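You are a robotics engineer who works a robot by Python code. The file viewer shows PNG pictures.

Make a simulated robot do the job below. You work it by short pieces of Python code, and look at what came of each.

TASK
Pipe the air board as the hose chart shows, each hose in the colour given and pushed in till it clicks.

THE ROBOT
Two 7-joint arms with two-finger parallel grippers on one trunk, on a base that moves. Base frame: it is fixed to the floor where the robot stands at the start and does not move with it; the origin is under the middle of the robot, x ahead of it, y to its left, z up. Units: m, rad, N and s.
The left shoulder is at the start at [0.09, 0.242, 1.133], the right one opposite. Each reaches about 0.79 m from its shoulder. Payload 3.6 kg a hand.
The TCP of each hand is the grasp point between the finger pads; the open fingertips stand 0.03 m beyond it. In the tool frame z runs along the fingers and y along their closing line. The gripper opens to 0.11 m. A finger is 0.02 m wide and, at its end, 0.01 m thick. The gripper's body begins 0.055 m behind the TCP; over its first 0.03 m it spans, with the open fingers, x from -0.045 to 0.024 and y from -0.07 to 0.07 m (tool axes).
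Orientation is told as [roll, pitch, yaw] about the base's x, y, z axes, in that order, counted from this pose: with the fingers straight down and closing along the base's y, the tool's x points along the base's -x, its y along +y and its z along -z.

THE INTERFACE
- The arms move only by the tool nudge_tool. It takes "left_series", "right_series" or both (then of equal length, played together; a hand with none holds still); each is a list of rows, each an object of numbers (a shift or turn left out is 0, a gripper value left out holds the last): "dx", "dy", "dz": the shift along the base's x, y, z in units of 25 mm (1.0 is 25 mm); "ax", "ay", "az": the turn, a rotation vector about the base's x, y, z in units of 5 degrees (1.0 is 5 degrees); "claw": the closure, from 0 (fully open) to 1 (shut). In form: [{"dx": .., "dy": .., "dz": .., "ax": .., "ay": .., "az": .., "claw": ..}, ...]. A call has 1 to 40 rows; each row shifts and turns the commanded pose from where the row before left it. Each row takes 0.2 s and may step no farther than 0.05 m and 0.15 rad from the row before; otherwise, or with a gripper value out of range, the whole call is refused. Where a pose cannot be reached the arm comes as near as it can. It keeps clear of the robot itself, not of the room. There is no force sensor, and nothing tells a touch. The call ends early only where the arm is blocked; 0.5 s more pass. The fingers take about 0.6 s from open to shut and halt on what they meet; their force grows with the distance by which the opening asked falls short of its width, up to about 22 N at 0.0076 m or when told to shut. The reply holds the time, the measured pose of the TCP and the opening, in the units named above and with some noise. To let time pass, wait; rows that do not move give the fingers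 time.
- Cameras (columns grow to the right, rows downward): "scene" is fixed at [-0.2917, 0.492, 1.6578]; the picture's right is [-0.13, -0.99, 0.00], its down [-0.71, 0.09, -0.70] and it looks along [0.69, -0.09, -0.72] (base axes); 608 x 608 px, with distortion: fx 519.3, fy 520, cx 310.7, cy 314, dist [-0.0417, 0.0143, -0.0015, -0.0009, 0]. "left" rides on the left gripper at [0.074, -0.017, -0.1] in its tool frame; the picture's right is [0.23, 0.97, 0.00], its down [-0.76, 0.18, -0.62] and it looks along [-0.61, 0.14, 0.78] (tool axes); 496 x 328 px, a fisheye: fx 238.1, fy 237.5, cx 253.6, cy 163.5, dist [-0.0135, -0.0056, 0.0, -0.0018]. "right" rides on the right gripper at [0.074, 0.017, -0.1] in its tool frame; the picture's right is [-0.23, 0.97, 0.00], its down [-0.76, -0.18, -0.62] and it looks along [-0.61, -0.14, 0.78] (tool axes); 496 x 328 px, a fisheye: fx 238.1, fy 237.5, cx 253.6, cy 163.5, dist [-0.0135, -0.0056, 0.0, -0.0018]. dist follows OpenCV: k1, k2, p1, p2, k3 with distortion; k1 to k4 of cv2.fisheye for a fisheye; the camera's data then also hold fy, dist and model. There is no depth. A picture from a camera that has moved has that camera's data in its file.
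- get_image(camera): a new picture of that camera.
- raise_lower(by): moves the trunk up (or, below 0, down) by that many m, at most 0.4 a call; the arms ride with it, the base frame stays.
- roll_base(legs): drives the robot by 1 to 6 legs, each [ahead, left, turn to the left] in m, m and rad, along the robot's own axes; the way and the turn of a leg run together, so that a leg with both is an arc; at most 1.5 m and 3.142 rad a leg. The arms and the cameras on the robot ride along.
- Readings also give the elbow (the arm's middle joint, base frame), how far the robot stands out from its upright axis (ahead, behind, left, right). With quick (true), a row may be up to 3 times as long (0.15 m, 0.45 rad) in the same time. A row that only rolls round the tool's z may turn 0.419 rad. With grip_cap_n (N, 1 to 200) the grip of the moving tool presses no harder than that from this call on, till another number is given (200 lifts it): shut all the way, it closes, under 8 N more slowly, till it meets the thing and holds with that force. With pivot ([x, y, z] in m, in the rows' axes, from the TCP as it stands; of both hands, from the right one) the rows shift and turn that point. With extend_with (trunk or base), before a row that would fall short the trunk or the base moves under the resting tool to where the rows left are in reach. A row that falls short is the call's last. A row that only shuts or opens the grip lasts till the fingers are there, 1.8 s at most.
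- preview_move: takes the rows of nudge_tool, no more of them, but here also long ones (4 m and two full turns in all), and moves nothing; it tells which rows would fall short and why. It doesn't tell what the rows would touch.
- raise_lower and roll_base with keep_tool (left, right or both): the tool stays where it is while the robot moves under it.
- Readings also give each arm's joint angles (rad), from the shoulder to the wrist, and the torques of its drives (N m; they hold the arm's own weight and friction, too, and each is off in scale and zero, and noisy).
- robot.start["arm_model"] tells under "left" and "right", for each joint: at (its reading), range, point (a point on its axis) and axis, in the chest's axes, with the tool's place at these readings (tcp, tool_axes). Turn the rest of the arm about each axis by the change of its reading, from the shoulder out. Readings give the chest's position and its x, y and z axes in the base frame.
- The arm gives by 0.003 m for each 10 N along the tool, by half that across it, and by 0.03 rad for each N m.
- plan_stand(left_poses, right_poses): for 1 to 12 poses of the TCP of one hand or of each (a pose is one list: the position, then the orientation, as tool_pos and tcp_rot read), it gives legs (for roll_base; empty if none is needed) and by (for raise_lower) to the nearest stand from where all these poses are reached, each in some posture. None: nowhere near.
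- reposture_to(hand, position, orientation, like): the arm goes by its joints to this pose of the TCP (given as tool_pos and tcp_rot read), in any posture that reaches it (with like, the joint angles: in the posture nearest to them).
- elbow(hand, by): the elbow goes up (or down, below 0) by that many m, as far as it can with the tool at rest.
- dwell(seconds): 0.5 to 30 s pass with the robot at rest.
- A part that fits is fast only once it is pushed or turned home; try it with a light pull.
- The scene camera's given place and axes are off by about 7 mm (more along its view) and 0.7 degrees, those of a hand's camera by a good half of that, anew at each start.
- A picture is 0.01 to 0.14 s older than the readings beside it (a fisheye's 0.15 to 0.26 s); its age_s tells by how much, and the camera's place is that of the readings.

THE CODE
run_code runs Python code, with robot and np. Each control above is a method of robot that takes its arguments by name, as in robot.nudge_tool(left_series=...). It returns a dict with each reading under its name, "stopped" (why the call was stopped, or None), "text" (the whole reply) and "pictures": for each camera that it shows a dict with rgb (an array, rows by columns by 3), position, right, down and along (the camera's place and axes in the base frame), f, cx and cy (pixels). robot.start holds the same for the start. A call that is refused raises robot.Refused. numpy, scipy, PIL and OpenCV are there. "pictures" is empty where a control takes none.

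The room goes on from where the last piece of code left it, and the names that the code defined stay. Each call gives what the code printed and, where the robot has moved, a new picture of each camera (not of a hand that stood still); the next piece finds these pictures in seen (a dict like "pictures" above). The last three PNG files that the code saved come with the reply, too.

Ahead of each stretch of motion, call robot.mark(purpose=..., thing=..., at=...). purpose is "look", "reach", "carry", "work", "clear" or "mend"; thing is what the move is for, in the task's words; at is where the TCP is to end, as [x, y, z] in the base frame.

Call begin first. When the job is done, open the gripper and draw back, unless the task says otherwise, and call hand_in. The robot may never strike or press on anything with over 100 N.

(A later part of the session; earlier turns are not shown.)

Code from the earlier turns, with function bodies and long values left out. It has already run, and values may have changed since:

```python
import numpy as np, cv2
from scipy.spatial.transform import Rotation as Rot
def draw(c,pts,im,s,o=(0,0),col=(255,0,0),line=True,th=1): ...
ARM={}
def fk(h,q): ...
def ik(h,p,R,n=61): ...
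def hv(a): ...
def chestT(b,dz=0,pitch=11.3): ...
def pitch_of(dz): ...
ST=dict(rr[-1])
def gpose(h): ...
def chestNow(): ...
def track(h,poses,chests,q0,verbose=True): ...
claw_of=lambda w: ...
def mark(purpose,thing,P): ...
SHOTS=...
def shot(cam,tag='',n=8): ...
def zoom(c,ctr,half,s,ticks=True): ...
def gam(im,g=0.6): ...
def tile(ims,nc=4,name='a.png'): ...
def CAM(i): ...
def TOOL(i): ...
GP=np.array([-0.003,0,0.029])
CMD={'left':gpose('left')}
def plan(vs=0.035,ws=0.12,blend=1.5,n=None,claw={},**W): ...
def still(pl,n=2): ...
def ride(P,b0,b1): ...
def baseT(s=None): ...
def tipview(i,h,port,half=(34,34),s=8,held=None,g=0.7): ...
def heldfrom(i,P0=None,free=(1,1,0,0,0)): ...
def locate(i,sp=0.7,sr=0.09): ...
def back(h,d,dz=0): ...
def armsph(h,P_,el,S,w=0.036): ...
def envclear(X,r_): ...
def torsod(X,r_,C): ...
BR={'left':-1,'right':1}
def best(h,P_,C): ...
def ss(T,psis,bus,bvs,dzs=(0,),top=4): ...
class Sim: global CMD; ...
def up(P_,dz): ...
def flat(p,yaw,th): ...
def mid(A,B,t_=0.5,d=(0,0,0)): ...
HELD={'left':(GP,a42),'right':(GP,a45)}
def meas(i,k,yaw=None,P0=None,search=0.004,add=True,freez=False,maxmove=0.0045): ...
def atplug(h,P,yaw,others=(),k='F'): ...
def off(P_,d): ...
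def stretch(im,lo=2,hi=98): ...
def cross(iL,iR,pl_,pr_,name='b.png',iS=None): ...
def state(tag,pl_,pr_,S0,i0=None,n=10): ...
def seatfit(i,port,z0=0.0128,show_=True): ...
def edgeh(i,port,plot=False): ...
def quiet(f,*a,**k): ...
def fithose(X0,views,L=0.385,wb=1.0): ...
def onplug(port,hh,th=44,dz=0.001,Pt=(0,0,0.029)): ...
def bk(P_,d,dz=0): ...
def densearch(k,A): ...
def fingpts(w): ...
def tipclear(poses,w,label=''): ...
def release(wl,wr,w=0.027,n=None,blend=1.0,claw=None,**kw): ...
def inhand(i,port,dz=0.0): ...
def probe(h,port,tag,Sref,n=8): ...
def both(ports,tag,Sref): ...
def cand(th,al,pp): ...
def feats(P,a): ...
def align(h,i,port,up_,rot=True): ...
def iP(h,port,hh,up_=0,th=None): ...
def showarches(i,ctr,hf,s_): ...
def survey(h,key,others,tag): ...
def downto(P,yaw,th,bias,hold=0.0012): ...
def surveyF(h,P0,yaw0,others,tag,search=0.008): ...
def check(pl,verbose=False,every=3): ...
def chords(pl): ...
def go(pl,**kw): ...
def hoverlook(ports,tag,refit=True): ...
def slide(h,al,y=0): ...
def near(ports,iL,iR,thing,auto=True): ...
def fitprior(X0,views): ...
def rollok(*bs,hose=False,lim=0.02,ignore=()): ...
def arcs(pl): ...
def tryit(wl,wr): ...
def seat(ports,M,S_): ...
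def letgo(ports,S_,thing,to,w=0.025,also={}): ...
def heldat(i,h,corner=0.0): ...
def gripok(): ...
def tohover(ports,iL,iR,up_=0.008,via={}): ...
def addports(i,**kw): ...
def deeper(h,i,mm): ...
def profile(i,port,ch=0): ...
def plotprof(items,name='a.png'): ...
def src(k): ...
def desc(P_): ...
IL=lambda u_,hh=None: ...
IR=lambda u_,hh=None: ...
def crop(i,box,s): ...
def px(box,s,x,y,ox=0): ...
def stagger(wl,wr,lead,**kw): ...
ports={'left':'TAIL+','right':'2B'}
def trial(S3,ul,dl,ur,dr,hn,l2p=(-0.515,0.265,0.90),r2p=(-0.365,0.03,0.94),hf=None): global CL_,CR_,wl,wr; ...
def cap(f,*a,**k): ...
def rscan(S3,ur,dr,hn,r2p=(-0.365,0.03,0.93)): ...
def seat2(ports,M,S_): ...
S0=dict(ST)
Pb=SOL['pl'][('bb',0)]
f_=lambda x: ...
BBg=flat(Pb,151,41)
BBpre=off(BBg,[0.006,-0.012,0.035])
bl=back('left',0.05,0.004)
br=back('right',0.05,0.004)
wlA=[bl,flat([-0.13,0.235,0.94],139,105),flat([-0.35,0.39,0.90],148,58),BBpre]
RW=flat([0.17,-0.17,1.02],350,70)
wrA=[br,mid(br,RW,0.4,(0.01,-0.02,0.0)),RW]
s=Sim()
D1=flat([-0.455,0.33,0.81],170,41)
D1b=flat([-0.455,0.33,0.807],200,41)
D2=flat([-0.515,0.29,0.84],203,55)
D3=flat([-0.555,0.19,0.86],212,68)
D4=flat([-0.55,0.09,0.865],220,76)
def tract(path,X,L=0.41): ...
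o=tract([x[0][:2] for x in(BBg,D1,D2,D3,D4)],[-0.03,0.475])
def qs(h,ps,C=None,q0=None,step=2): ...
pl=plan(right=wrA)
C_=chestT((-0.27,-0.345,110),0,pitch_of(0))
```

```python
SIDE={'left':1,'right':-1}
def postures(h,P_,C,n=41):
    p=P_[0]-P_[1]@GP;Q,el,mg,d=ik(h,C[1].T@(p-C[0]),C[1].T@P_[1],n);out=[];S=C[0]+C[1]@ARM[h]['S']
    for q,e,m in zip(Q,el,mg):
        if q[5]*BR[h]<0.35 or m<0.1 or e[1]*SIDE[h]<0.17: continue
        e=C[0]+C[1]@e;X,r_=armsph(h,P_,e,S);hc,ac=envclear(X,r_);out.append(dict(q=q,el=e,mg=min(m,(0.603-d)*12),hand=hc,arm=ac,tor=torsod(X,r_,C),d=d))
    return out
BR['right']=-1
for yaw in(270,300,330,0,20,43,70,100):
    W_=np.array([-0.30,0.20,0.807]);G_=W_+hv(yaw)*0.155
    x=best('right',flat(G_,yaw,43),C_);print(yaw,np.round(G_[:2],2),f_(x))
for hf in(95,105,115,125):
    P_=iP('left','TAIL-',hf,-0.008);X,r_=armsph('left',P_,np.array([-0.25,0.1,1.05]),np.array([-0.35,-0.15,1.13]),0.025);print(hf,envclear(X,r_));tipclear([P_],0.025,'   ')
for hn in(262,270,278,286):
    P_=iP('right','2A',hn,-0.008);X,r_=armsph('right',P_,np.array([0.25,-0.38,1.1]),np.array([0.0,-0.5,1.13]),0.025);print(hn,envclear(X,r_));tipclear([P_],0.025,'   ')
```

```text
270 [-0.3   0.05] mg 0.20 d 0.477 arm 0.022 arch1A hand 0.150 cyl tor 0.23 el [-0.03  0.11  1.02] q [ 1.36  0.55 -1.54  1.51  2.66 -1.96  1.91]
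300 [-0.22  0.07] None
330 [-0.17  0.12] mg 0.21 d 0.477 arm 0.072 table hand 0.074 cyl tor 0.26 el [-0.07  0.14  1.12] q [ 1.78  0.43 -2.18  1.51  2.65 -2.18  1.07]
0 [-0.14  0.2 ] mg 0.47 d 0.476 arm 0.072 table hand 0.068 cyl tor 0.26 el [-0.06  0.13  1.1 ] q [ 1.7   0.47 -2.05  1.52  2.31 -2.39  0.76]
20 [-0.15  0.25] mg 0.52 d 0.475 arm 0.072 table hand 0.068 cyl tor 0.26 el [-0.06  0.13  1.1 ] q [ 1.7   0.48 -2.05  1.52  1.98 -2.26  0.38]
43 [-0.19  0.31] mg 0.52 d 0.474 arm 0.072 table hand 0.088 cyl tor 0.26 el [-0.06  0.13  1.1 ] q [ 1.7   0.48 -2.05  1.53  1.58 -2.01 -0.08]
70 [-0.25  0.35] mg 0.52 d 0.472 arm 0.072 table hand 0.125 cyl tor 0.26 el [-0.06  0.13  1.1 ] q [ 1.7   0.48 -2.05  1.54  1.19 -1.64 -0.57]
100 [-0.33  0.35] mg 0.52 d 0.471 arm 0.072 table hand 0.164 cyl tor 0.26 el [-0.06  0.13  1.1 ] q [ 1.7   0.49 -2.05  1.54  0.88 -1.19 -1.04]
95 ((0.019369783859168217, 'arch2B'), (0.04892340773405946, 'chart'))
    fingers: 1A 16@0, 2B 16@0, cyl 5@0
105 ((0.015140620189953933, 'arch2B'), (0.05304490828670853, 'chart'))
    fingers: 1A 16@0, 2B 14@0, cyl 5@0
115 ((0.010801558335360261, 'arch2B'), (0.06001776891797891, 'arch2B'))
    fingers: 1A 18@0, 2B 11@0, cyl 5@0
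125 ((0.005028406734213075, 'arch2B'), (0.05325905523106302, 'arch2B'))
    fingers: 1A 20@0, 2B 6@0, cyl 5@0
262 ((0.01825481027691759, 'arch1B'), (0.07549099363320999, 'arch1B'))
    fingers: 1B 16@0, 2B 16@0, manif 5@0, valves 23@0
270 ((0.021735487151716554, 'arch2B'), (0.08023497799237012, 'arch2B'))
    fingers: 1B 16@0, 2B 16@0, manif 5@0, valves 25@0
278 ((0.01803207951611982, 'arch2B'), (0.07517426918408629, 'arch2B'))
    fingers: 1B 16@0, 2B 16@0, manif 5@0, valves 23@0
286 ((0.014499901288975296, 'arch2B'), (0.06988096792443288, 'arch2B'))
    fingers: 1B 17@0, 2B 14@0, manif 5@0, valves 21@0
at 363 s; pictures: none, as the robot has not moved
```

```python
for br_ in(-1,1):
    BR['right']=br_;print('== right branch',br_)
    for hf,hn in((110,275),(115,282)):
        print(hf,hn);res=ss([('left',iP('left','TAIL-',hf,-0.008)),('right',iP('right','2A',hn,-0.008)),('left',iP('left','TAIL-',hf,0.13)),('right',off(iP('right','2A',hn,0.17),[0,-0.03,0]))],[25,35,45,55],[-0.28,-0.24,-0.20,-0.16],[-0.35,-0.385,-0.42],top=2)
        if res: print('     ',[np.round(x['q'],2) for x in res[0][2]])
```

```text
== right branch -1
110 275
  0.97 (-0.16, -0.35, 25.0, 0.0) mg 0.39 d 0.45 el [0.09 0.06 1.18] arm 0.057 chart hand 0.008 arch2B tor 0.28 | mg 0.40 d 0.41 el [ 0.26 -0.39  0.98] arm 0.077 arch2B hand 0.015 arch2B tor 0.08 | mg 0.39 d 0.43 el [0.04 0.04 1.31] arm 0.106 chart hand 0.034 arch2B tor 0.27 | mg 0.43 d 0.36 el [ 0.26 -0.4   1.29] arm 0.180 arch2B hand 0.087 arch2B tor 0.05
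  0.97 (-0.28, -0.385, 25.0, 0.0) mg 0.47 d 0.54 el [-0.23  0.14  0.99] arm 0.057 chart hand 0.008 arch2B tor 0.35 | mg 0.46 d 0.48 el [ 0.16 -0.43  1.03] arm 0.077 arch2B hand 0.015 arch2B tor 0.18 | mg 0.39 d 0.52 el [-0.05  0.02  1.25] arm 0.106 chart hand 0.034 arch2B tor 0.31 | mg 0.50 d 0.44 el [ 0.16 -0.45  1.27] arm 0.180 arch2B hand 0.087 arch2B tor 0.17
      [array([ 1.98,  0.01,  2.18,  1.68, -1.12, -2.05, -2.52]), array([ 1.24, -0.  , -1.54,  1.86,  0.99, -1.3 ,  1.01]), array([ 2.4 ,  0.02,  2.18,  1.74, -1.43, -2.08, -2.32]), array([ 2.32,  0.02, -1.79,  2.04,  1.45, -0.76,  1.33])]
115 282
  0.97 (-0.16, -0.35, 25.0, 0.0) mg 0.41 d 0.44 el [-0.26  0.18  1.  ] arm 0.060 arch2B hand 0.005 arch2B tor 0.32 | mg 0.43 d 0.41 el [ 0.26 -0.4   0.99] arm 0.073 arch2B hand 0.012 arch2B tor 0.10 | mg 0.39 d 0.42 el [0.04 0.04 1.31] arm 0.111 chart hand 0.032 arch2B tor 0.27 | mg 0.49 d 0.37 el [ 0.29 -0.4   1.24] arm 0.178 arch2B hand 0.084 arch2B tor 0.07
  0.97 (-0.28, -0.385, 25.0, 0.0) mg 0.51 d 0.53 el [-0.25  0.14  0.98] arm 0.060 arch2B hand 0.005 arch2B tor 0.35 | mg 0.46 d 0.49 el [ 0.17 -0.43  1.03] arm 0.073 arch2B hand 0.012 arch2B tor 0.19 | mg 0.39 d 0.51 el [-0.05  0.02  1.25] arm 0.111 chart hand 0.032 arch2B tor 0.30 | mg 0.51 d 0.45 el [ 0.16 -0.45  1.27] arm 0.178 arch2B hand 0.084 arch2B tor 0.18
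      [array([ 0.26,  1.11,  0.  ,  1.72,  2.45, -1.92, -0.76]), array([ 1.27,  0.02, -1.54,  1.83,  1.08, -1.19,  0.82]), array([ 2.43,  0.02,  2.18,  1.79, -1.43, -2.03, -2.3 ]), array([ 2.12,  0.09, -1.66,  2.01,  1.56, -0.88,  1.05])]
== right branch 1
110 275
  0.92 (-0.24, -0.42, 35.0, 0.0) mg 0.37 d 0.57 el [-0.21  0.11  1.02] arm 0.057 chart hand 0.008 arch2B tor 0.35 | mg 0.42 d 0.45 el [ 0.22 -0.38  1.14] arm 0.077 arch2B hand 0.015 arch2B tor 0.18 | mg 0.37 d 0.56 el [-0.07  0.02  1.22] arm 0.106 chart hand 0.034 arch2B tor 0.32 | mg 0.52 d 0.41 el [ 0.19 -0.43  1.31] arm 0.180 arch2B hand 0.087 arch2B tor 0.16
  0.91 (-0.24, -0.385, 25.0, 0.0) mg 0.41 d 0.51 el [-0.23  0.14  0.98] arm 0.057 chart hand 0.008 arch2B tor 0.34 | mg 0.36 d 0.46 el [ 0.21 -0.4   1.11] arm 0.077 arch2B hand 0.015 arch2B tor 0.16 | mg 0.39 d 0.50 el [-0.02  0.02  1.26] arm 0.106 chart hand 0.034 arch2B tor 0.30 | mg 0.40 d 0.42 el [ 0.19 -0.44  1.29] arm 0.180 arch2B hand 0.087 arch2B tor 0.14
      [array([ 1.25,  0.65, -0.77,  0.84,  2.45, -2.22, -0.95]), array([ 1.84,  0.04, -2.05,  1.64, -2.44,  0.61, -2.21]), array([ 2.08, -0.01,  2.18,  0.94, -0.84, -2.49, -1.58]), array([ 2.39,  0.13, -2.05,  1.84, -1.76,  0.52, -2.43])]
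115 282
  0.92 (-0.2, -0.42, 35.0, 0.0) mg 0.47 d 0.54 el [-0.22  0.1   0.98] arm 0.060 arch2B hand 0.005 arch2B tor 0.34 | mg 0.45 d 0.45 el [ 0.26 -0.38  1.11] arm 0.073 arch2B hand 0.012 arch2B tor 0.17 | mg 0.37 d 0.53 el [-0.03  0.01  1.24] arm 0.111 chart hand 0.032 arch2B tor 0.30 | mg 0.48 d 0.41 el [ 0.22 -0.42  1.32] arm 0.178 arch2B hand 0.084 arch2B tor 0.14
  0.90 (-0.2, -0.35, 25.0, 0.0) mg 0.45 d 0.45 el [-0.26  0.17  0.98] arm 0.060 arch2B hand 0.005 arch2B tor 0.32 | mg 0.42 d 0.42 el [ 0.26 -0.38  1.11] arm 0.073 arch2B hand 0.012 arch2B tor 0.13 | mg 0.36 d 0.44 el [0.02 0.03 1.3 ] arm 0.111 chart hand 0.032 arch2B tor 0.27 | mg 0.42 d 0.38 el [ 0.23 -0.42  1.3 ] arm 0.178 arch2B hand 0.084 arch2B tor 0.11
      [array([ 1.  ,  0.7 , -0.38,  1.11,  2.4 , -2.37, -0.7 ]), array([ 1.73,  0.05, -1.92,  1.66, -2.4 ,  0.69, -2.48]), array([ 2.16, -0.03,  2.18,  1.19, -0.97, -2.39, -1.77]), array([ 2.43,  0.08, -2.05,  1.85, -1.64,  0.44, -2.51])]
at 363 s; pictures: none, as the robot has not moved
```

```python
def jpath(h,q0,q1,C,n=25,verbose=True):
    o=[];S=C[0]+C[1]@ARM[h]['S'];m={}
    for t in np.linspace(0,1,n):
        q=np.array(q0)*(1-t)+np.array(q1)*t;p,R,pts=fk(h,q);R=C[1]@R;p=C[0]+C[1]@p;P_=(p+R@GP,R);e=C[0]+C[1]@pts[3]
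        X,r_=armsph(h,P_,e,S,0.034);hc,ac=envclear(X,r_);o.append((P_,hc,ac,torsod(X,r_,C)))
    G=np.array([x[0][0] for x in o]);L=np.linalg.norm(np.diff(G,axis=0),axis=1).sum()
    rot=sum(np.linalg.norm(Rot.from_matrix(b[0][1]@a[0][1].T).as_rotvec()) for a,b in zip(o[:-1],o[1:]))
    d=G-G[0];e=(G[-1]-G[0]);e/=np.linalg.norm(e)+1e-9;dev=np.linalg.norm(d-np.outer(np.clip(d@e,0,np.linalg.norm(G[-1]-G[0])),e),axis=1).max()
    r=dict(L=L,rot=np.degrees(rot),dev=dev,zmin=G[:,2].min(),hand=min(x[1] for x in o),arm=min(x[2] for x in o),tor=min(x[3] for x in o),G=G)
    if verbose: print('len %.2f rot %.0f dev %.2f zmin %.3f hand %.3f %s arm %.3f %s tor %.3f'%(L,r['rot'],dev,r['zmin'],*r['hand'],*r['arm'],r['tor']))
    return r
C=chestNow()
for Ap in([0.17,-0.12,0.97],[0.22,-0.14,0.98],[0.2,-0.10,0.95]):
    A_=(np.array(Ap),CMD['right'][1]);ps=plan(right=[br,A_])[1]['right'];qA=track('right',ps,[C]*len(ps),ST['right_joint angles'],False)[-1];print('A',Ap,np.round(qA[0],2),np.round(qA[1],2))
    for B_ in(flat([0.27,-0.2,1.0],340,70),flat([0.3,-0.17,1.02],340,55),flat([0.22,-0.17,1.04],340,80)):
        o=postures('right',B_,C,81);o=[x for x in o if x['mg']>0.35]
        if not o: print('  none');continue
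        x=min(o,key=lambda x:((x['q']-qA[0])[:4]**2).sum());print('  B',desc(B_)[:2],np.round(x['q'],2),end=' ');jpath('right',qA[0],x['q'],C)
```

```text
A [0.17, -0.12, 0.97] [ 2.19  0.85 -2.05  2.39 -2.2   0.76 -2.55] [ 0.35 -0.5   1.21]
  B (array([ 0.27, -0.2 ,  1.  ]), 'head 340 el -70') [ 2.29  0.59 -1.92  2.04 -2.07  1.99  1.82] len 0.16 rot 296 dev 0.04 zmin 0.961 hand 0.135 arch4A arm 0.207 arch4A tor 0.125
  B (array([ 0.3 , -0.17,  1.02]), 'head 340 el -55') [ 2.26  0.43 -1.92  1.9  -2.38  2.27  1.65] len 0.19 rot 291 dev 0.05 zmin 0.960 hand 0.119 arch4A arm 0.183 arch4A tor 0.132
  B (array([ 0.22, -0.17,  1.04]), 'head 340 el -80') [ 2.37  0.52 -1.86  1.95 -1.8   1.89  1.85] len 0.15 rot 298 dev 0.05 zmin 0.969 hand 0.130 arch4A arm 0.208 arch4A tor 0.124
A [0.22, -0.14, 0.98] [ 2.47  0.92 -2.35  2.33 -1.86  0.53 -2.82] [ 0.33 -0.54  1.25]
  B (array([ 0.27, -0.2 ,  1.  ]), 'head 340 el -70') [ 2.51  0.5  -2.18  2.04 -1.81  1.69  1.92] len 0.11 rot 298 dev 0.03 zmin 0.965 hand 0.152 arch4A arm 0.216 arch4A tor 0.147
  B (array([ 0.3 , -0.17,  1.02]), 'head 340 el -55') [ 2.42  0.36 -2.11  1.9  -2.1   1.99  1.8 ] len 0.15 rot 295 dev 0.05 zmin 0.964 hand 0.143 arch4A arm 0.185 arch4A tor 0.158
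  B (array([ 0.22, -0.17,  1.04]), 'head 340 el -80') [ 2.58  0.44 -2.11  1.95 -1.53  1.62  1.87] len 0.11 rot 300 dev 0.04 zmin 0.979 hand 0.146 arch4A arm 0.222 arch4A tor 0.147
A [0.2, -0.1, 0.95] [ 2.26  0.78 -2.22  2.26 -2.14  0.56 -2.55] [ 0.34 -0.49  1.23]
  B (array([ 0.27, -0.2 ,  1.  ]), 'head 340 el -70') [ 2.4   0.55 -2.05  2.04 -1.94  1.84  1.88] len 0.16 rot 296 dev 0.04 zmin 0.947 hand 0.115 arch4A arm 0.190 arch4A tor 0.156
  B (array([ 0.3 , -0.17,  1.02]), 'head 340 el -55') [ 2.31  0.41 -1.98  1.9  -2.28  2.17  1.71] len 0.19 rot 291 dev 0.06 zmin 0.945 hand 0.101 arch4A arm 0.172 arch4A tor 0.167
  B (array([ 0.22, -0.17,  1.04]), 'head 340 el -80') [ 2.47  0.49 -1.98  1.95 -1.67  1.76  1.87] len 0.16 rot 298 dev 0.05 zmin 0.950 hand 0.109 arch4A arm 0.188 arch4A tor 0.156
at 363 s; pictures: none, as the robot has not moved
```

```python
BR['right']=-1
for Ap in([0.17,-0.10,0.96],[0.22,-0.12,0.98],[0.25,-0.10,1.0]):
    A_=(np.array(Ap),CMD['right'][1]);ps=plan(right=[br,A_])[1]['right'];qA=track('right',ps,[C]*len(ps),ST['right_joint angles'],False)[-1];print('A',Ap,np.round(qA[0],2),np.round(qA[1],2))
    for B_ in(flat([0.27,-0.2,1.0],340,70),flat([0.3,-0.17,1.02],340,55),flat([0.22,-0.17,1.04],340,80),flat([0.22,-0.15,1.02],320,95),flat([0.25,-0.15,1.02],300,110)):
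        o=postures('right',B_,C,81);o=[x for x in o if x['mg']>0.35]
        if not o: print('  none');continue
        x=min(o,key=lambda x:((x['q']-qA[0])[:4]**2).sum());print('  B',desc(B_)[:2],np.round(x['q'],2),end=' ');jpath('right',qA[0],x['q'],C)
```

```text
A [0.17, -0.1, 0.96] [ 2.16  0.78 -2.05  2.33 -2.23  0.73 -2.51] [ 0.35 -0.48  1.21]
  B (array([ 0.27, -0.2 ,  1.  ]), 'head 340 el -70') [ 2.29  0.59 -1.92  2.04  2.38 -1.99 -0.01] len 0.66 rot 308 dev 0.21 zmin 0.960 hand 0.106 arch4A arm 0.186 arch4A tor 0.088
  B (array([ 0.3 , -0.17,  1.02]), 'head 340 el -55') [ 2.26  0.43 -1.92  1.9   2.4  -2.27  0.15] len 0.68 rot 301 dev 0.23 zmin 0.960 hand 0.093 arch4B arm 0.163 arch4A tor 0.094
  none
  B (array([ 0.22, -0.15,  1.02]), 'head 140 el -85') [ 2.28  0.62 -1.86  1.9   2.51 -1.66  0.03] len 0.62 rot 333 dev 0.21 zmin 0.960 hand 0.103 arch4B arm 0.186 arch4A tor 0.097
  B (array([ 0.25, -0.15,  1.02]), 'head 120 el -70') [ 2.3   0.83 -1.92  1.97  2.39 -1.36  0.11] len 0.56 rot 350 dev 0.18 zmin 0.960 hand 0.118 arch4B arm 0.205 arch4A tor 0.100
A [0.22, -0.12, 0.98] [ 2.42  0.86 -2.3   2.27 -1.85  0.52 -2.79] [ 0.33 -0.52  1.25]
  B (array([ 0.27, -0.2 ,  1.  ]), 'head 340 el -70') [ 2.45  0.53 -2.11  2.04  2.36 -1.76 -0.15] len 0.55 rot 299 dev 0.19 zmin 0.980 hand 0.114 arch4B arm 0.197 arch4A tor 0.129
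  B (array([ 0.3 , -0.17,  1.02]), 'head 340 el -55') [ 2.42  0.36 -2.11  1.9   2.35 -1.99 -0.03] len 0.57 rot 290 dev 0.21 zmin 0.980 hand 0.103 arch4B arm 0.174 arch4A tor 0.137
  none
  B (array([ 0.22, -0.15,  1.02]), 'head 140 el -85') [ 2.28  0.62 -1.86  1.9   2.51 -1.66  0.03] len 0.56 rot 329 dev 0.20 zmin 0.980 hand 0.112 arch4B arm 0.199 arch4A tor 0.136
  B (array([ 0.25, -0.15,  1.02]), 'head 120 el -70') [ 2.49  0.76 -2.18  1.97  2.47 -1.18 -0.04] len 0.46 rot 346 dev 0.15 zmin 0.980 hand 0.131 arch4B arm 0.219 arch4A tor 0.138
A [0.25, -0.1, 1.0] [ 1.11  0.71 -0.64  2.13 -2.42  1.75  2.7 ] [ 0.33 -0.48  1.  ]
  B (array([ 0.27, -0.2 ,  1.  ]), 'head 340 el -70') [ 2.01  0.64 -1.6   2.04  2.49 -2.38  0.26] len 0.88 rot 273 dev 0.31 zmin 0.997 hand 0.094 arch4A arm 0.186 arch4A tor 0.154
  B (array([ 0.3 , -0.17,  1.02]), 'head 340 el -55') [ 2.15  0.46 -1.79  1.9   2.47 -2.47  0.28] len 0.89 rot 279 dev 0.32 zmin 1.000 hand 0.065 arch4A arm 0.157 arch4A tor 0.158
  none
  B (array([ 0.22, -0.15,  1.02]), 'head 140 el -85') [ 1.92  0.64 -1.41  1.9   2.51 -2.08  0.34] len 0.85 rot 250 dev 0.31 zmin 1.000 hand 0.102 arch4A arm 0.193 arch4A tor 0.165
  B (array([ 0.25, -0.15,  1.02]), 'head 120 el -70') [ 1.36  0.63 -0.7   1.97  2.47 -2.45  0.81] len 0.88 rot 266 dev 0.32 zmin 1.000 hand 0.123 arch4A arm 0.214 arch4A tor 0.179
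at 363 s; pictures: none, as the robot has not moved
```

```python
_post=postures
FAM={'right':None,'left':None}
def postures(h,P_,C,n=41):
    o=_post(h,P_,C,n);return [x for x in o if FAM[h] is None or FAM[h](x['q'])]
BR['right']=1;FAM['right']=lambda q:q[6]>1.5
for hf,hn in((105,280),(105,290)):
    print(hf,hn);res=ss([('left',iP('left','TAIL-',hf,-0.008)),('right',iP('right','2A',hn,-0.008)),('right',off(iP('right','2A',hn,0.17),[0,-0.03,0]))],[15,25,35,45],[-0.28,-0.24,-0.20,-0.16],[-0.35,-0.385,-0.42],top=2)
    if res: print('     ',[np.round(x['q'],2) for x in res[0][2]])
FAM['right']=None
```

```text
105 280
  0.73 (-0.28, -0.35, 15.0, 0.0) mg 0.39 d 0.49 el [0.02 0.05 1.17] arm 0.053 chart hand 0.010 arch2B tor 0.31 | mg 0.30 d 0.49 el [ 0.11 -0.43  0.97] arm 0.074 arch2B hand 0.013 arch2B tor 0.16 | mg 0.29 d 0.46 el [ 0.14 -0.43  1.05] arm 0.178 arch2B hand 0.085 arch2B tor 0.15
  0.64 (-0.28, -0.42, 25.0, 0.0) mg 0.35 d 0.57 el [-0.2   0.11  1.02] arm 0.053 chart hand 0.010 arch2B tor 0.37 | mg 0.28 d 0.51 el [ 0.11 -0.43  0.97] arm 0.074 arch2B hand 0.013 arch2B tor 0.17 | mg 0.26 d 0.48 el [ 0.11 -0.44  1.31] arm 0.178 arch2B hand 0.085 arch2B tor 0.16
      [array([ 1.94,  0.13,  2.18,  1.42, -1.05, -2.1 , -2.28]), array([ 1.18, -0.1 , -1.28,  1.42, -2.45,  1.2 ,  2.68]), array([ 1.43, -0.11, -1.02,  1.62, -2.46,  1.64,  2.68])]
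105 290
  1.06 (-0.28, -0.35, 25.0, 0.0) mg 0.43 d 0.52 el [-0.24  0.18  0.99] arm 0.053 chart hand 0.010 arch2B tor 0.34 | mg 0.47 d 0.47 el [ 0.14 -0.43  0.96] arm 0.067 arch2B hand 0.008 arch2B tor 0.18 | mg 0.42 d 0.43 el [ 0.17 -0.41  1.03] arm 0.175 arch2B hand 0.081 arch2B tor 0.18
  1.05 (-0.28, -0.385, 25.0, 0.0) mg 0.43 d 0.55 el [-0.21  0.13  0.99] arm 0.053 chart hand 0.010 arch2B tor 0.35 | mg 0.42 d 0.50 el [ 0.14 -0.43  0.99] arm 0.067 arch2B hand 0.008 arch2B tor 0.19 | mg 0.45 d 0.46 el [ 0.15 -0.45  1.28] arm 0.175 arch2B hand 0.081 arch2B tor 0.18
      [array([ 0.95,  0.82, -0.51,  1.26,  2.44, -2.18, -0.75]), array([ 1.13,  0.1 , -1.15,  1.54, -2.39,  1.28,  2.49]), array([ 1.35,  0.07, -0.9 ,  1.73, -2.44,  1.76,  2.52])]
at 363 s; pictures: none, as the robot has not moved
```

```python
BR['right']=1;FAM['right']=None
SA=baseT();SB=np.array([-0.265,-0.345,99.0])
TR=ride(flat([-0.375,0.01,0.90],245,78),SB,SA);print(desc(TR))
wrA=[br,mid(br,TR,0.45,(0.02,-0.025,0.005)),TR]
s=Sim();s.arms(left=wlA,right=wrA);s.arms(left=[BBg])
for ye in(200,225):
    s2=Sim();s2.__dict__.update({k:(dict(v) if isinstance(v,dict) else v) for k,v in s.__dict__.items()})
    wd=[flat([-0.47,0.39,0.815],151+(ye-151)*0.25,42),flat([-0.485,0.26,0.82],151+(ye-151)*0.6,48),flat([-0.44,0.085,0.812],ye,52)]
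    s2.arms(left=wd)
o=tract([x[0][:2] for x in [BBg]+wd],[-0.03,0.475]);print([(np.round(x,3),round(a)) for x,a in o[19::20]],min(np.linalg.norm(x-[-0.07,0.44]) for x,a in o))
TL=flat([-0.27,0.20,0.96],130,65);s2.arms(left=[up(wd[-1],0.05),TL]);s2.roll(SB);print(desc(s2.P['left']))
PNg=flat([-0.44,0.085,0.807],230,43);WLw=flat([-0.58,0.28,0.95],100,48)
s2.arms(left=[WLw],right=[up(PNg,0.04)]);s2.arms(right=[PNg])
WR=flat([-0.30,-0.03,0.85],262,80);o=tract([x[0][:2] for x in [BBg]+wd+[WR]],[-0.03,0.475],0.405);print(o[-1])
PF=flat(np.r_[o[-1][0],0.842],o[-1][1],41);s2.arms(right=[up(PNg,0.02),WR]);s2.arms(left=[PF]);s2.arms(left=[up(PF,-0.035)])
```

```text
(array([ 0.036, -0.091,  0.9  ]), 'head 191 el -78', 'y', array([-0.18,  0.98,  0.  ]))
    left rows 19 bad [] mg 0.35 d 0.555 |J6| 1.81 q [ 0.81  1.11 -0.51  1.    0.89 -1.81 -0.96] el [-0.41  0.12  1.02]
    right rows 19 bad [] mg 0.33 d 0.413 |J6| 0.69 q [ 1.98  0.12 -1.83  1.83 -1.63  1.37 -1.34] el [ 0.27 -0.29  1.19]
arms | lhand 24 arch2B@0, rhand 18 arch3A@0
    left rows 2 bad [] mg 0.75 d 0.577 |J6| 1.62 q [ 0.89  1.03 -0.6   0.79  0.78 -1.62 -1.04] el [-0.38  0.13  1.01]
arms | lhand 26 wall@1, rhand 43 arch1B@0
    left rows 14 bad [] mg 0.28 d 0.569 |J6| 1.64 q [ 0.21  1.89 -0.85  2.23  1.91 -1.64  0.64] el [-0.49  0.08  1.21]
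arms | lhand 36 wall@0, rhand 43 arch1B@0
    left rows 14 bad [] mg 0.47 d 0.571 |J6| 1.57 q [ 0.25  1.9  -0.9   2.04  2.19 -1.57  0.68] el [-0.5   0.08  1.21]
arms | lhand 35 wall@0, rhand 43 arch1B@0
[(array([-0.068,  0.472]), 11), (array([-0.122,  0.451]), 28), (array([-0.179,  0.401]), 50)] 0.030272693510594993
    left rows 17 bad [] mg 0.19 d 0.358 |J6| 1.58 q [ 0.52  1.66 -0.26  2.32  2.15 -2.29 -0.14] el [-0.5   0.09  1.16]
arms | rhand 43 arch1B@0
roll | rhand 13 arch1A@0, rarm 43 arch1A@1
(array([-0.79 , -0.069,  0.96 ]), 'head 184 el -65', 'y', array([-0.08,  1.  , -0.  ]))
    left rows 15 bad [] mg 0.19 d 0.433 |J6| 1.85 q [ 1.17  0.56 -0.77  1.74  1.14 -1.85 -1.81] el [-0.7  -0.08  0.99]
    right rows 15 bad [] mg 0.50 d 0.534 |J6| 1.25 q [ 1.64  0.1  -1.83  1.16 -1.07  1.3  -1.92] el [-0.09  0.09  1.08]
arms | 
    right rows 2 bad [] mg 0.47 d 0.545 |J6| 1.29 q [ 1.55  0.07 -1.83  1.08 -1.11  1.29 -1.97] el [-0.1   0.08  1.06]
arms | 
(array([-0.1993,  0.3623]), np.float64(75.60935218823093))
    right rows 10 bad [] mg 0.39 d 0.539 |J6| 1.05 q [ 2.09  0.17 -2.09  2.13 -1.64  1.09 -1.38] el [-0.06  0.08  1.22]
arms | rtor 58 @9
    left rows 14 bad [] mg 0.06 d 0.588 |J6| 0.91 q [ 1.41 -0.34 -1.45  0.64  0.79 -0.91 -2.02] el [-0.43 -0.01  1.04]
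arms | rtor 58 @0, L-R 2 @13
    left rows 2 bad [1] mg 0.03 d 0.592 |J6| 0.84 q [ 1.4  -0.37 -1.49  0.57  0.79 -0.84 -2.04] el [-0.42 -0.01  1.03]
arms | rtor 58 @0, L-R -1 @1
at 363 s; pictures: none, as the robot has not moved
```

```python
def clone(s):
    s2=Sim();s2.__dict__.update({k:(dict(v) if isinstance(v,dict) else v) for k,v in s.__dict__.items()});return s2
for end in((-0.41,0.02),(-0.38,0.0),(-0.43,0.05)):
  for ye in(215,243):
    s2=clone(s);y=lambda t:151+(ye-151)*t
    wd=[flat([-0.50,0.43,0.825],y(0.15),42),flat([-0.62,0.36,0.865],y(0.35),48),flat([-0.60,0.20,0.865],y(0.6),52),flat(np.r_[end,0.815],ye,54)]
    print(end,ye,end=' ');s2.arms(left=wd)
  o=tract([x[0][:2] for x in [BBg]+wd],[-0.03,0.475]);print([(np.round(x,3),round(a)) for x,a in o[19::20]])
```

```text
(-0.41, 0.02) 215     left rows 21 bad [] mg 0.14 d 0.572 |J6| 1.26 q [ 0.12  1.94 -0.81  2.37  1.96 -1.47  0.88] el [-0.48  0.08  1.22]
arms | lhand 32 wall@0, rhand 43 arch1B@0
(-0.41, 0.02) 243     left rows 21 bad [] mg 0.29 d 0.574 |J6| 1.38 q [ 0.42  1.96 -1.11  2.22  2.22 -1.38  0.9 ] el [-0.51  0.06  1.23]
arms | lhand 31 wall@0, rhand 43 arch1B@0
[(array([-0.092,  0.472]), 6), (array([-0.22,  0.45]), 13), (array([-0.261,  0.43 ]), 34), (array([-0.271,  0.406]), 70)]
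(-0.38, 0.0) 215     left rows 22 bad [] mg 0.08 d 0.572 |J6| 1.26 q [ 0.02  1.85 -0.64  2.44  1.99 -1.58  1.07] el [-0.48  0.09  1.2 ]
arms | lhand 32 wall@0, rhand 43 arch1B@0
(-0.38, 0.0) 243     left rows 22 bad [] mg 0.21 d 0.574 |J6| 1.09 q [-0.09  2.07 -0.73  2.3   2.22 -1.09  0.87] el [-0.45  0.09  1.25]
arms | lhand 31 wall@0, rhand 43 arch1B@0
[(array([-0.092,  0.472]), 6), (array([-0.22,  0.45]), 13), (array([-0.261,  0.43 ]), 34), (array([-0.273,  0.396]), 75)]
(-0.43, 0.05) 215     left rows 20 bad [] mg 0.24 d 0.572 |J6| 1.26 q [ 0.14  1.98 -0.85  2.27  1.99 -1.42  0.71] el [-0.48  0.08  1.23]
arms | lhand 32 wall@0, rhand 43 arch1B@0
(-0.43, 0.05) 243     left rows 20 bad [] mg 0.38 d 0.574 |J6| 1.02 q [-0.16  2.15 -0.81  2.1   2.42 -1.03  0.48] el [-0.43  0.09  1.27]
arms | lhand 31 wall@0, rhand 43 arch1B@0
[(array([-0.092,  0.472]), 6), (array([-0.22,  0.45]), 13), (array([-0.261,  0.43 ]), 34), (array([-0.263,  0.425]), 66)]
at 363 s; pictures: none, as the robot has not moved
```

```python
SB=np.array([-0.265,-0.345,95.0]);TR=ride(flat([-0.36,-0.025,0.90],250,78),SB,SA)
wrA=[br,mid(br,TR,0.45,(0.02,-0.02,0.005)),TR]
s=Sim();s.arms(left=wlA,right=wrA);s.roll(SB)
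pl=plan(left=wlA,right=wrA);check(pl)
for h in CMD: tipclear(pl[1][h],0.025,h);tipclear(pl[1][h][3:],0.036,h)
m=letgo(ports,S0,'black hose in 2B and TAILSTOCK +',bl,also={'right':['1A','1B','3A','3B']})
tile(sum([tipview(m[h]['i'],h,ports[h],half=(40,38),s=5) for h in m],[]),4,'a.png')
```

```text
left rows 19 bad [] mg 0.35 d 0.555 |J6| 1.81 q [ 0.81  1.11 -0.51  1.    0.89 -1.81 -0.96] el [-0.41  0.12  1.02]
    right rows 19 bad [] mg 0.33 d 0.399 |J6| 0.69 q [ 1.91  0.07 -1.75  1.89 -1.74  1.47 -1.37] el [ 0.26 -0.27  1.17]
arms | lhand 24 arch2B@0, rhand 18 arch3A@0
roll | lhand -111 woodstuff@7, larm -49 woodstuff@7, rhand 50 arch1A@0
left rows 19 bad [] min margin 0.35 max d 0.555 end q [ 0.81  1.11 -0.51  1.    0.89 -1.81 -0.96] elbow [-0.41  0.12  1.02]
right rows 19 bad [] min margin 0.33 max d 0.399 end q [ 1.91  0.07 -1.75  1.89 -1.74  1.47 -1.37] elbow [ 0.26 -0.27  1.17]
left fingers: 2B 6@0, cyl 14@0
left fingers: 
right fingers: 3A 12@0, 2B 5@0, manif 15@0
right fingers: 
>> left TAIL+ open t 363.2 tip [ 0.07  1.63 -7.97] edge 8.1 F [1.2 0.5 0.8] w 0.0243 ports 3
>> right 2B open t 363.2 tip [ 1.87  1.45 -9.37] edge 8.0 F [0.5 0.1 0.4] w 0.0245 ports 2
[('1A', 8.4), ('1B', 8.5), ('3A', 8.1), ('3B', 8.1)]
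left TAIL+ tip-port mm [ 0.07  1.63 -7.97] axis lean deg [0.3 0.1]
right 2B tip-port mm [ 1.87  1.45 -9.37] axis lean deg [-0.1  0.1]
at 363 s; pictures: scene, right, left, a.png
```

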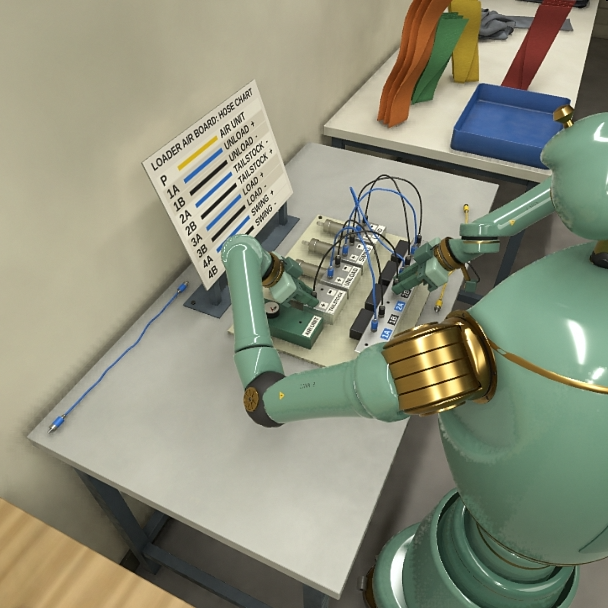

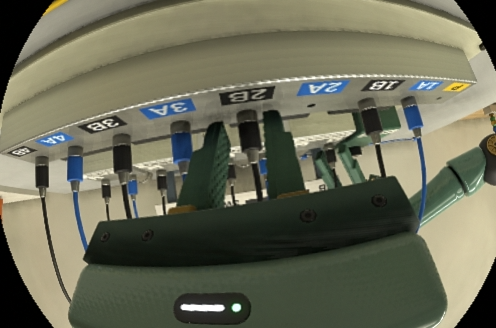

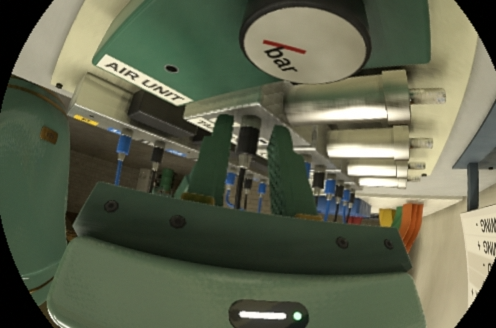

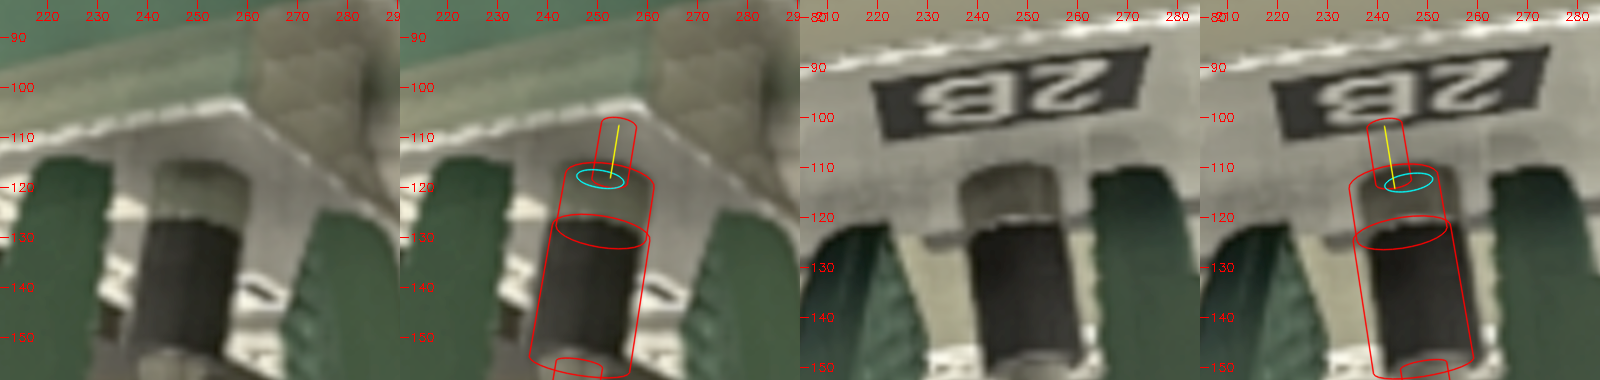

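```python
ims=[]
for i,ctr in((275,(125,105)),(272,(135,105))):
    c=CAM(i);im,o=zoom(c,ctr,(60,60),6);im=gam(im,0.6)
    for v,col in((0.51,(255,0,0)),(0.53,(0,255,0)),(0.56,(0,255,255)),(0.60,(255,255,0))):
        draw(c,np.array([[u,v,0.0] for u in np.linspace(-1.1,-0.3,30)]),im,6,o,col)
    ims.append(im)
tile(ims,2)
```

```text
at 363 s; pictures: a.png
```

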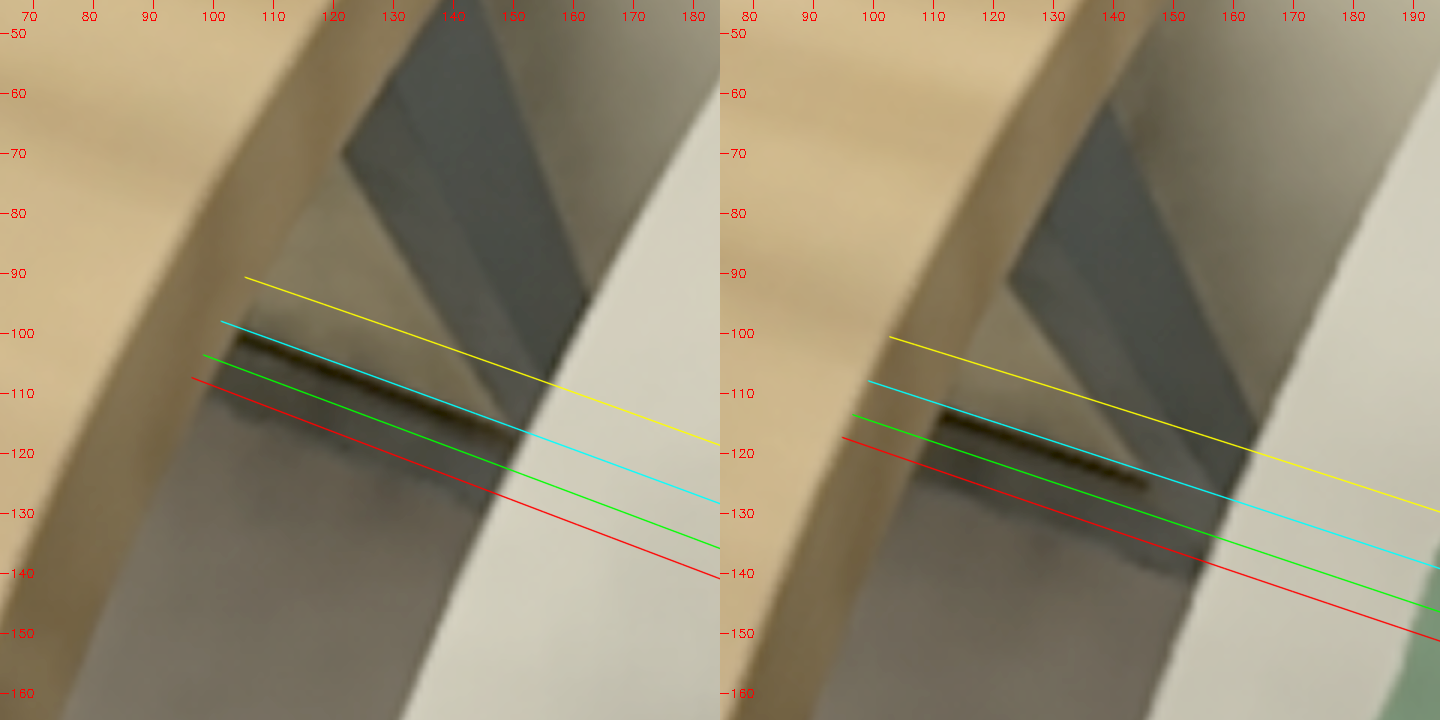

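```python
for h in CMD:
    p,R=gpose(h);CMD[h]=(p.copy(),R.copy())
bl=back('left',0.05,0.004);br=back('right',0.05,0.004);wlA[0]=bl;wrA[0]=br
cl=[claw_of(0.025)]*4+[claw_of(0.042)];cr=[claw_of(0.025)]*4+[claw_of(0.034)]
pl=plan(left=wlA,right=wrA,claw={'left':cl,'right':cr});check(pl)
mark('reach','blue hose for 2A to TAILSTOCK -, its plug by the wall',BBg)
go(still(pl,2))
P,yaw,bias=survey('left',('bb',0),[],'pre bb');print(P,yaw,bias)
```

```text
left rows 19 bad [] min margin 0.35 max d 0.555 end q [ 0.81  1.11 -0.51  1.    0.89 -1.81 -0.96] elbow [-0.41  0.12  1.02]
right rows 19 bad [] min margin 0.32 max d 0.399 end q [ 1.91  0.07 -1.75  1.89 -1.74  1.47 -1.37] elbow [ 0.26 -0.27  1.17]
left err mm [ 0.7 -1.9  0.4] deg [-0.06  0.28 -0.  ] w 0.0427
right err mm [ 0.1 -2.1  1. ] deg [-0.28  0.3   0.03] w 0.0334
shot 296 left pre bb
shot 296 ports []
296 ('bb', 0) [-0.4482  0.4764  0.8067] yaw 179.6 rms 13.9 moved [ 0.2 -0.5  0. ] 
  located 296 [ 0.29 -0.25 -0.03  0.01  0.02  0.  ] rms px 0.03
296 ('bb', 0) [-0.4484  0.4768  0.8067] yaw 179.6 rms 13.9 moved [ 0. -0.  0.] 
est-cmd [ 0.4 -2.   0.6]
[-0.4484  0.4768  0.8067] 179.59769612256954 [ 0.0004 -0.002   0.0006]
at 368 s; pictures: scene, right, left, a.png
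```

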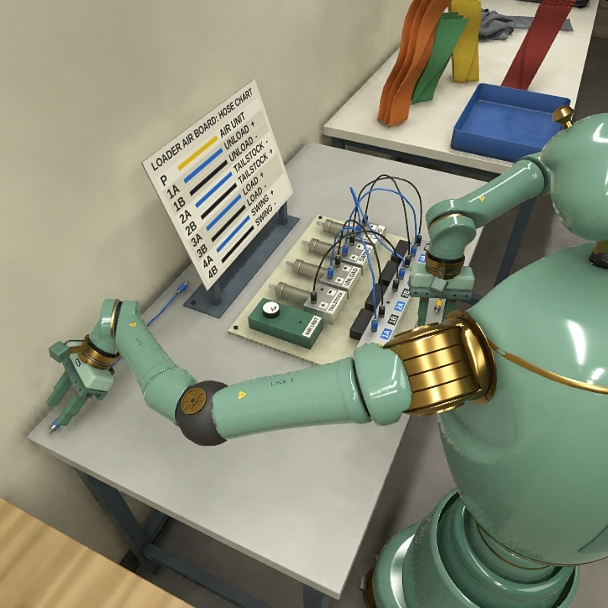

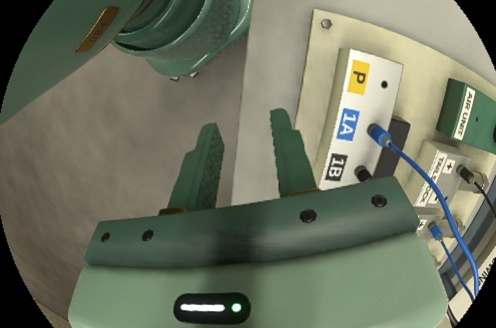

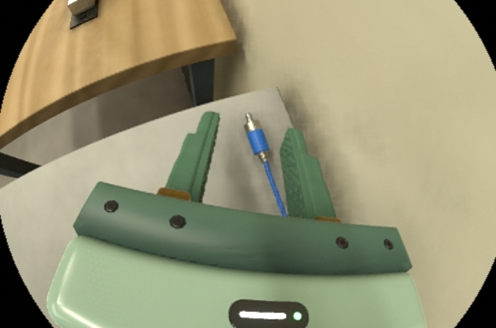

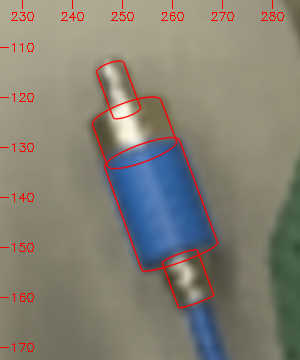

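```python
T_=downto(P,152,41,bias,hold=0.001)
s=Sim();s.arms(left=[up(T_,0.012),T_])
pl=plan(left=[up(T_,0.012),T_],vs=0.024,blend=0.8);check(pl);go(still(pl,2))
d=atplug('left',P,yaw,[]);print(d)
```

```text
left rows 2 bad [] mg 0.70 d 0.581 |J6| 1.62 q [ 0.93  1.01 -0.6   0.74  0.75 -1.62 -1.05] el [-0.38  0.13  1.01]
arms | lhand 23 wall@1, rhand 59 arch1A@0
left rows 3 bad [] min margin 0.70 max d 0.581 end q [ 0.93  1.01 -0.6   0.74  0.75 -1.62 -1.05] elbow [-0.38  0.13  1.01]
left err mm [ 1.3 -2.  -0.4] deg [-0.22  0.23 -0.07] w 0.0427
shot 297 left at F
shot 297 ports []
297 tmp [-0.4488  0.4759  0.8067] yaw 179.4 rms 15.5 moved [-0.4 -0.9  0. ] 
  located 297 [ 0.88  0.11  0.03 -0.01  0.03  0.  ] rms px 0.02
297 F [-0.4484  0.4768  0.8067] yaw 179.4 rms 15.5 moved [-0. -0.  0.] 
plug - grasp point mm [-0.8 -0.5  0.4] corner height mm 0.11 yaw diff 27.2 est-cmd [ 1.2 -1.6 -0.9]
[-0.0008 -0.0005  0.0004]
at 369 s; pictures: scene, left, a.png
```

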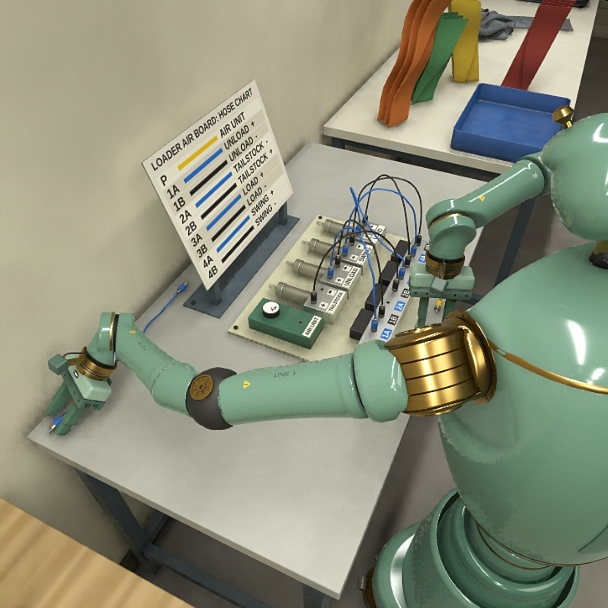

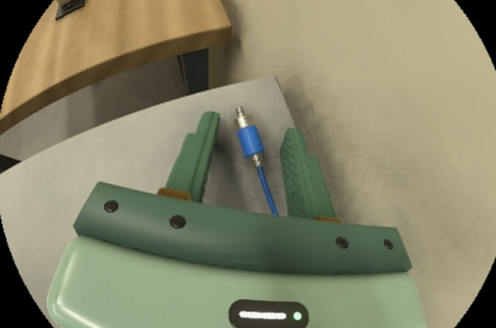

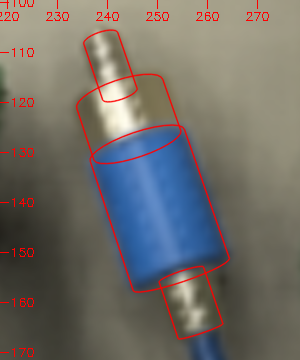

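```python
pl=({'left_series':[dict(claw=1.0)]},{'left':[CMD['left']]});go(pl)
shot('left','bb closed');i=len(SHOTS)-1;locate(i)
Pq,yq,im=meas(i,'F',add=False,P0=P,search=0.003,yaw=160);p,R=TOOL(i);print(ST['left_grip_width'],yq,np.round(R.T@(Pq-p)*1e3,1));tile([im],1)
```

```text
left err mm [ 0.7 -1.9  0.3] deg [-0.11  0.11  0.21] w 0.0127
shot 298 left bb closed
298 F [-0.4499  0.4793  0.8067] yaw 158.6 rms 16.4 moved [-1.5  2.5  0. ] 
0.0127 158.64637372483523 [-1.4  1.4 31.9]
at 370 s; pictures: scene, left, a.png
```

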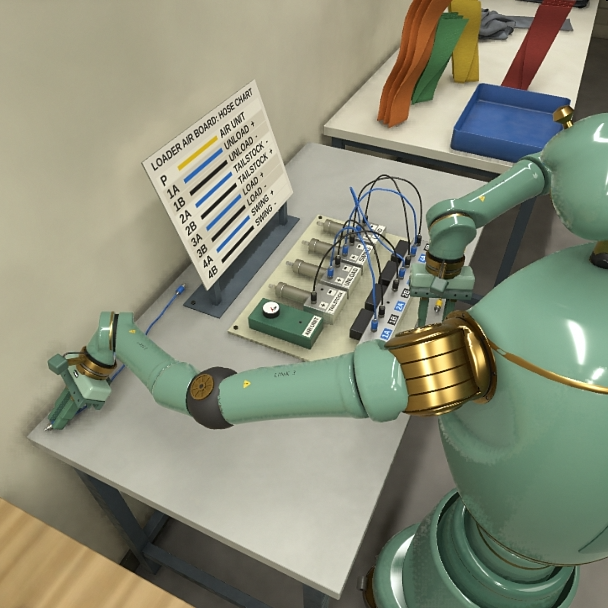

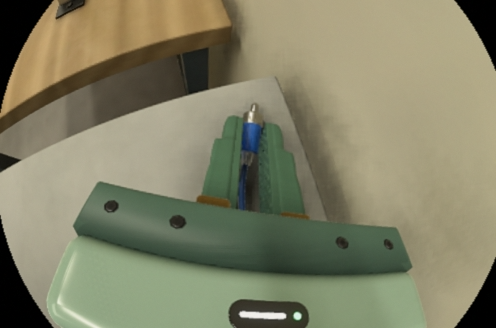

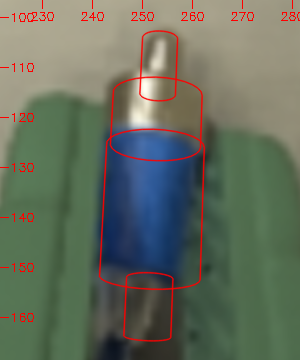

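```python
P_,a_,im=heldfrom(i);HELD['left']=(P_,a_)
ye=240;y=lambda t:152+(ye-152)*t
wd=[flat([-0.48,0.445,0.826],y(0.12),42),flat([-0.615,0.37,0.865],y(0.35),48),flat([-0.595,0.21,0.865],y(0.6),50),flat([-0.465,0.085,0.835],y(0.93),49),flat([-0.43,0.05,0.8105],ye,48)]
s=Sim();s.arms(left=wd);pl=plan(left=wd);check(pl);tipclear(pl[1]['left'],0.013,'L')
print([round(float((p+R@(P_+a_*0.0212-GP))[2]),3) for p,R in pl[1]['left']],[round(float((p+R@(np.array([-0.01,0,0.03])-GP))[2]),3) for p,R in pl[1]['left']][-3:])
tile([im],1)
```

```text
shot 298 in hand P [-1.74  0.74 31.55] theta 41.0 side 0.0 rms 17.0
   corner height mm 1.28 tip y 0.74
    left rows 20 bad [] mg 0.42 d 0.578 |J6| 1.22 q [-0.24  2.08 -0.68  2.03  2.44 -1.22  0.56] el [-0.44  0.11  1.25]
arms | lhand 27 wall@0, rhand 59 arch1A@0
left rows 20 bad [] min margin 0.42 max d 0.578 end q [-0.24  2.08 -0.68  2.03  2.44 -1.22  0.56] elbow [-0.44  0.11  1.25]
L fingers: table 6@19
[0.811, 0.82, 0.829, 0.837, 0.845, 0.852, 0.859, 0.861, 0.861, 0.861, 0.861, 0.859, 0.855, 0.85, 0.845, 0.839, 0.833, 0.824, 0.813, 0.807] [0.822, 0.811, 0.805]
at 370 s; pictures: scene, a.png
```

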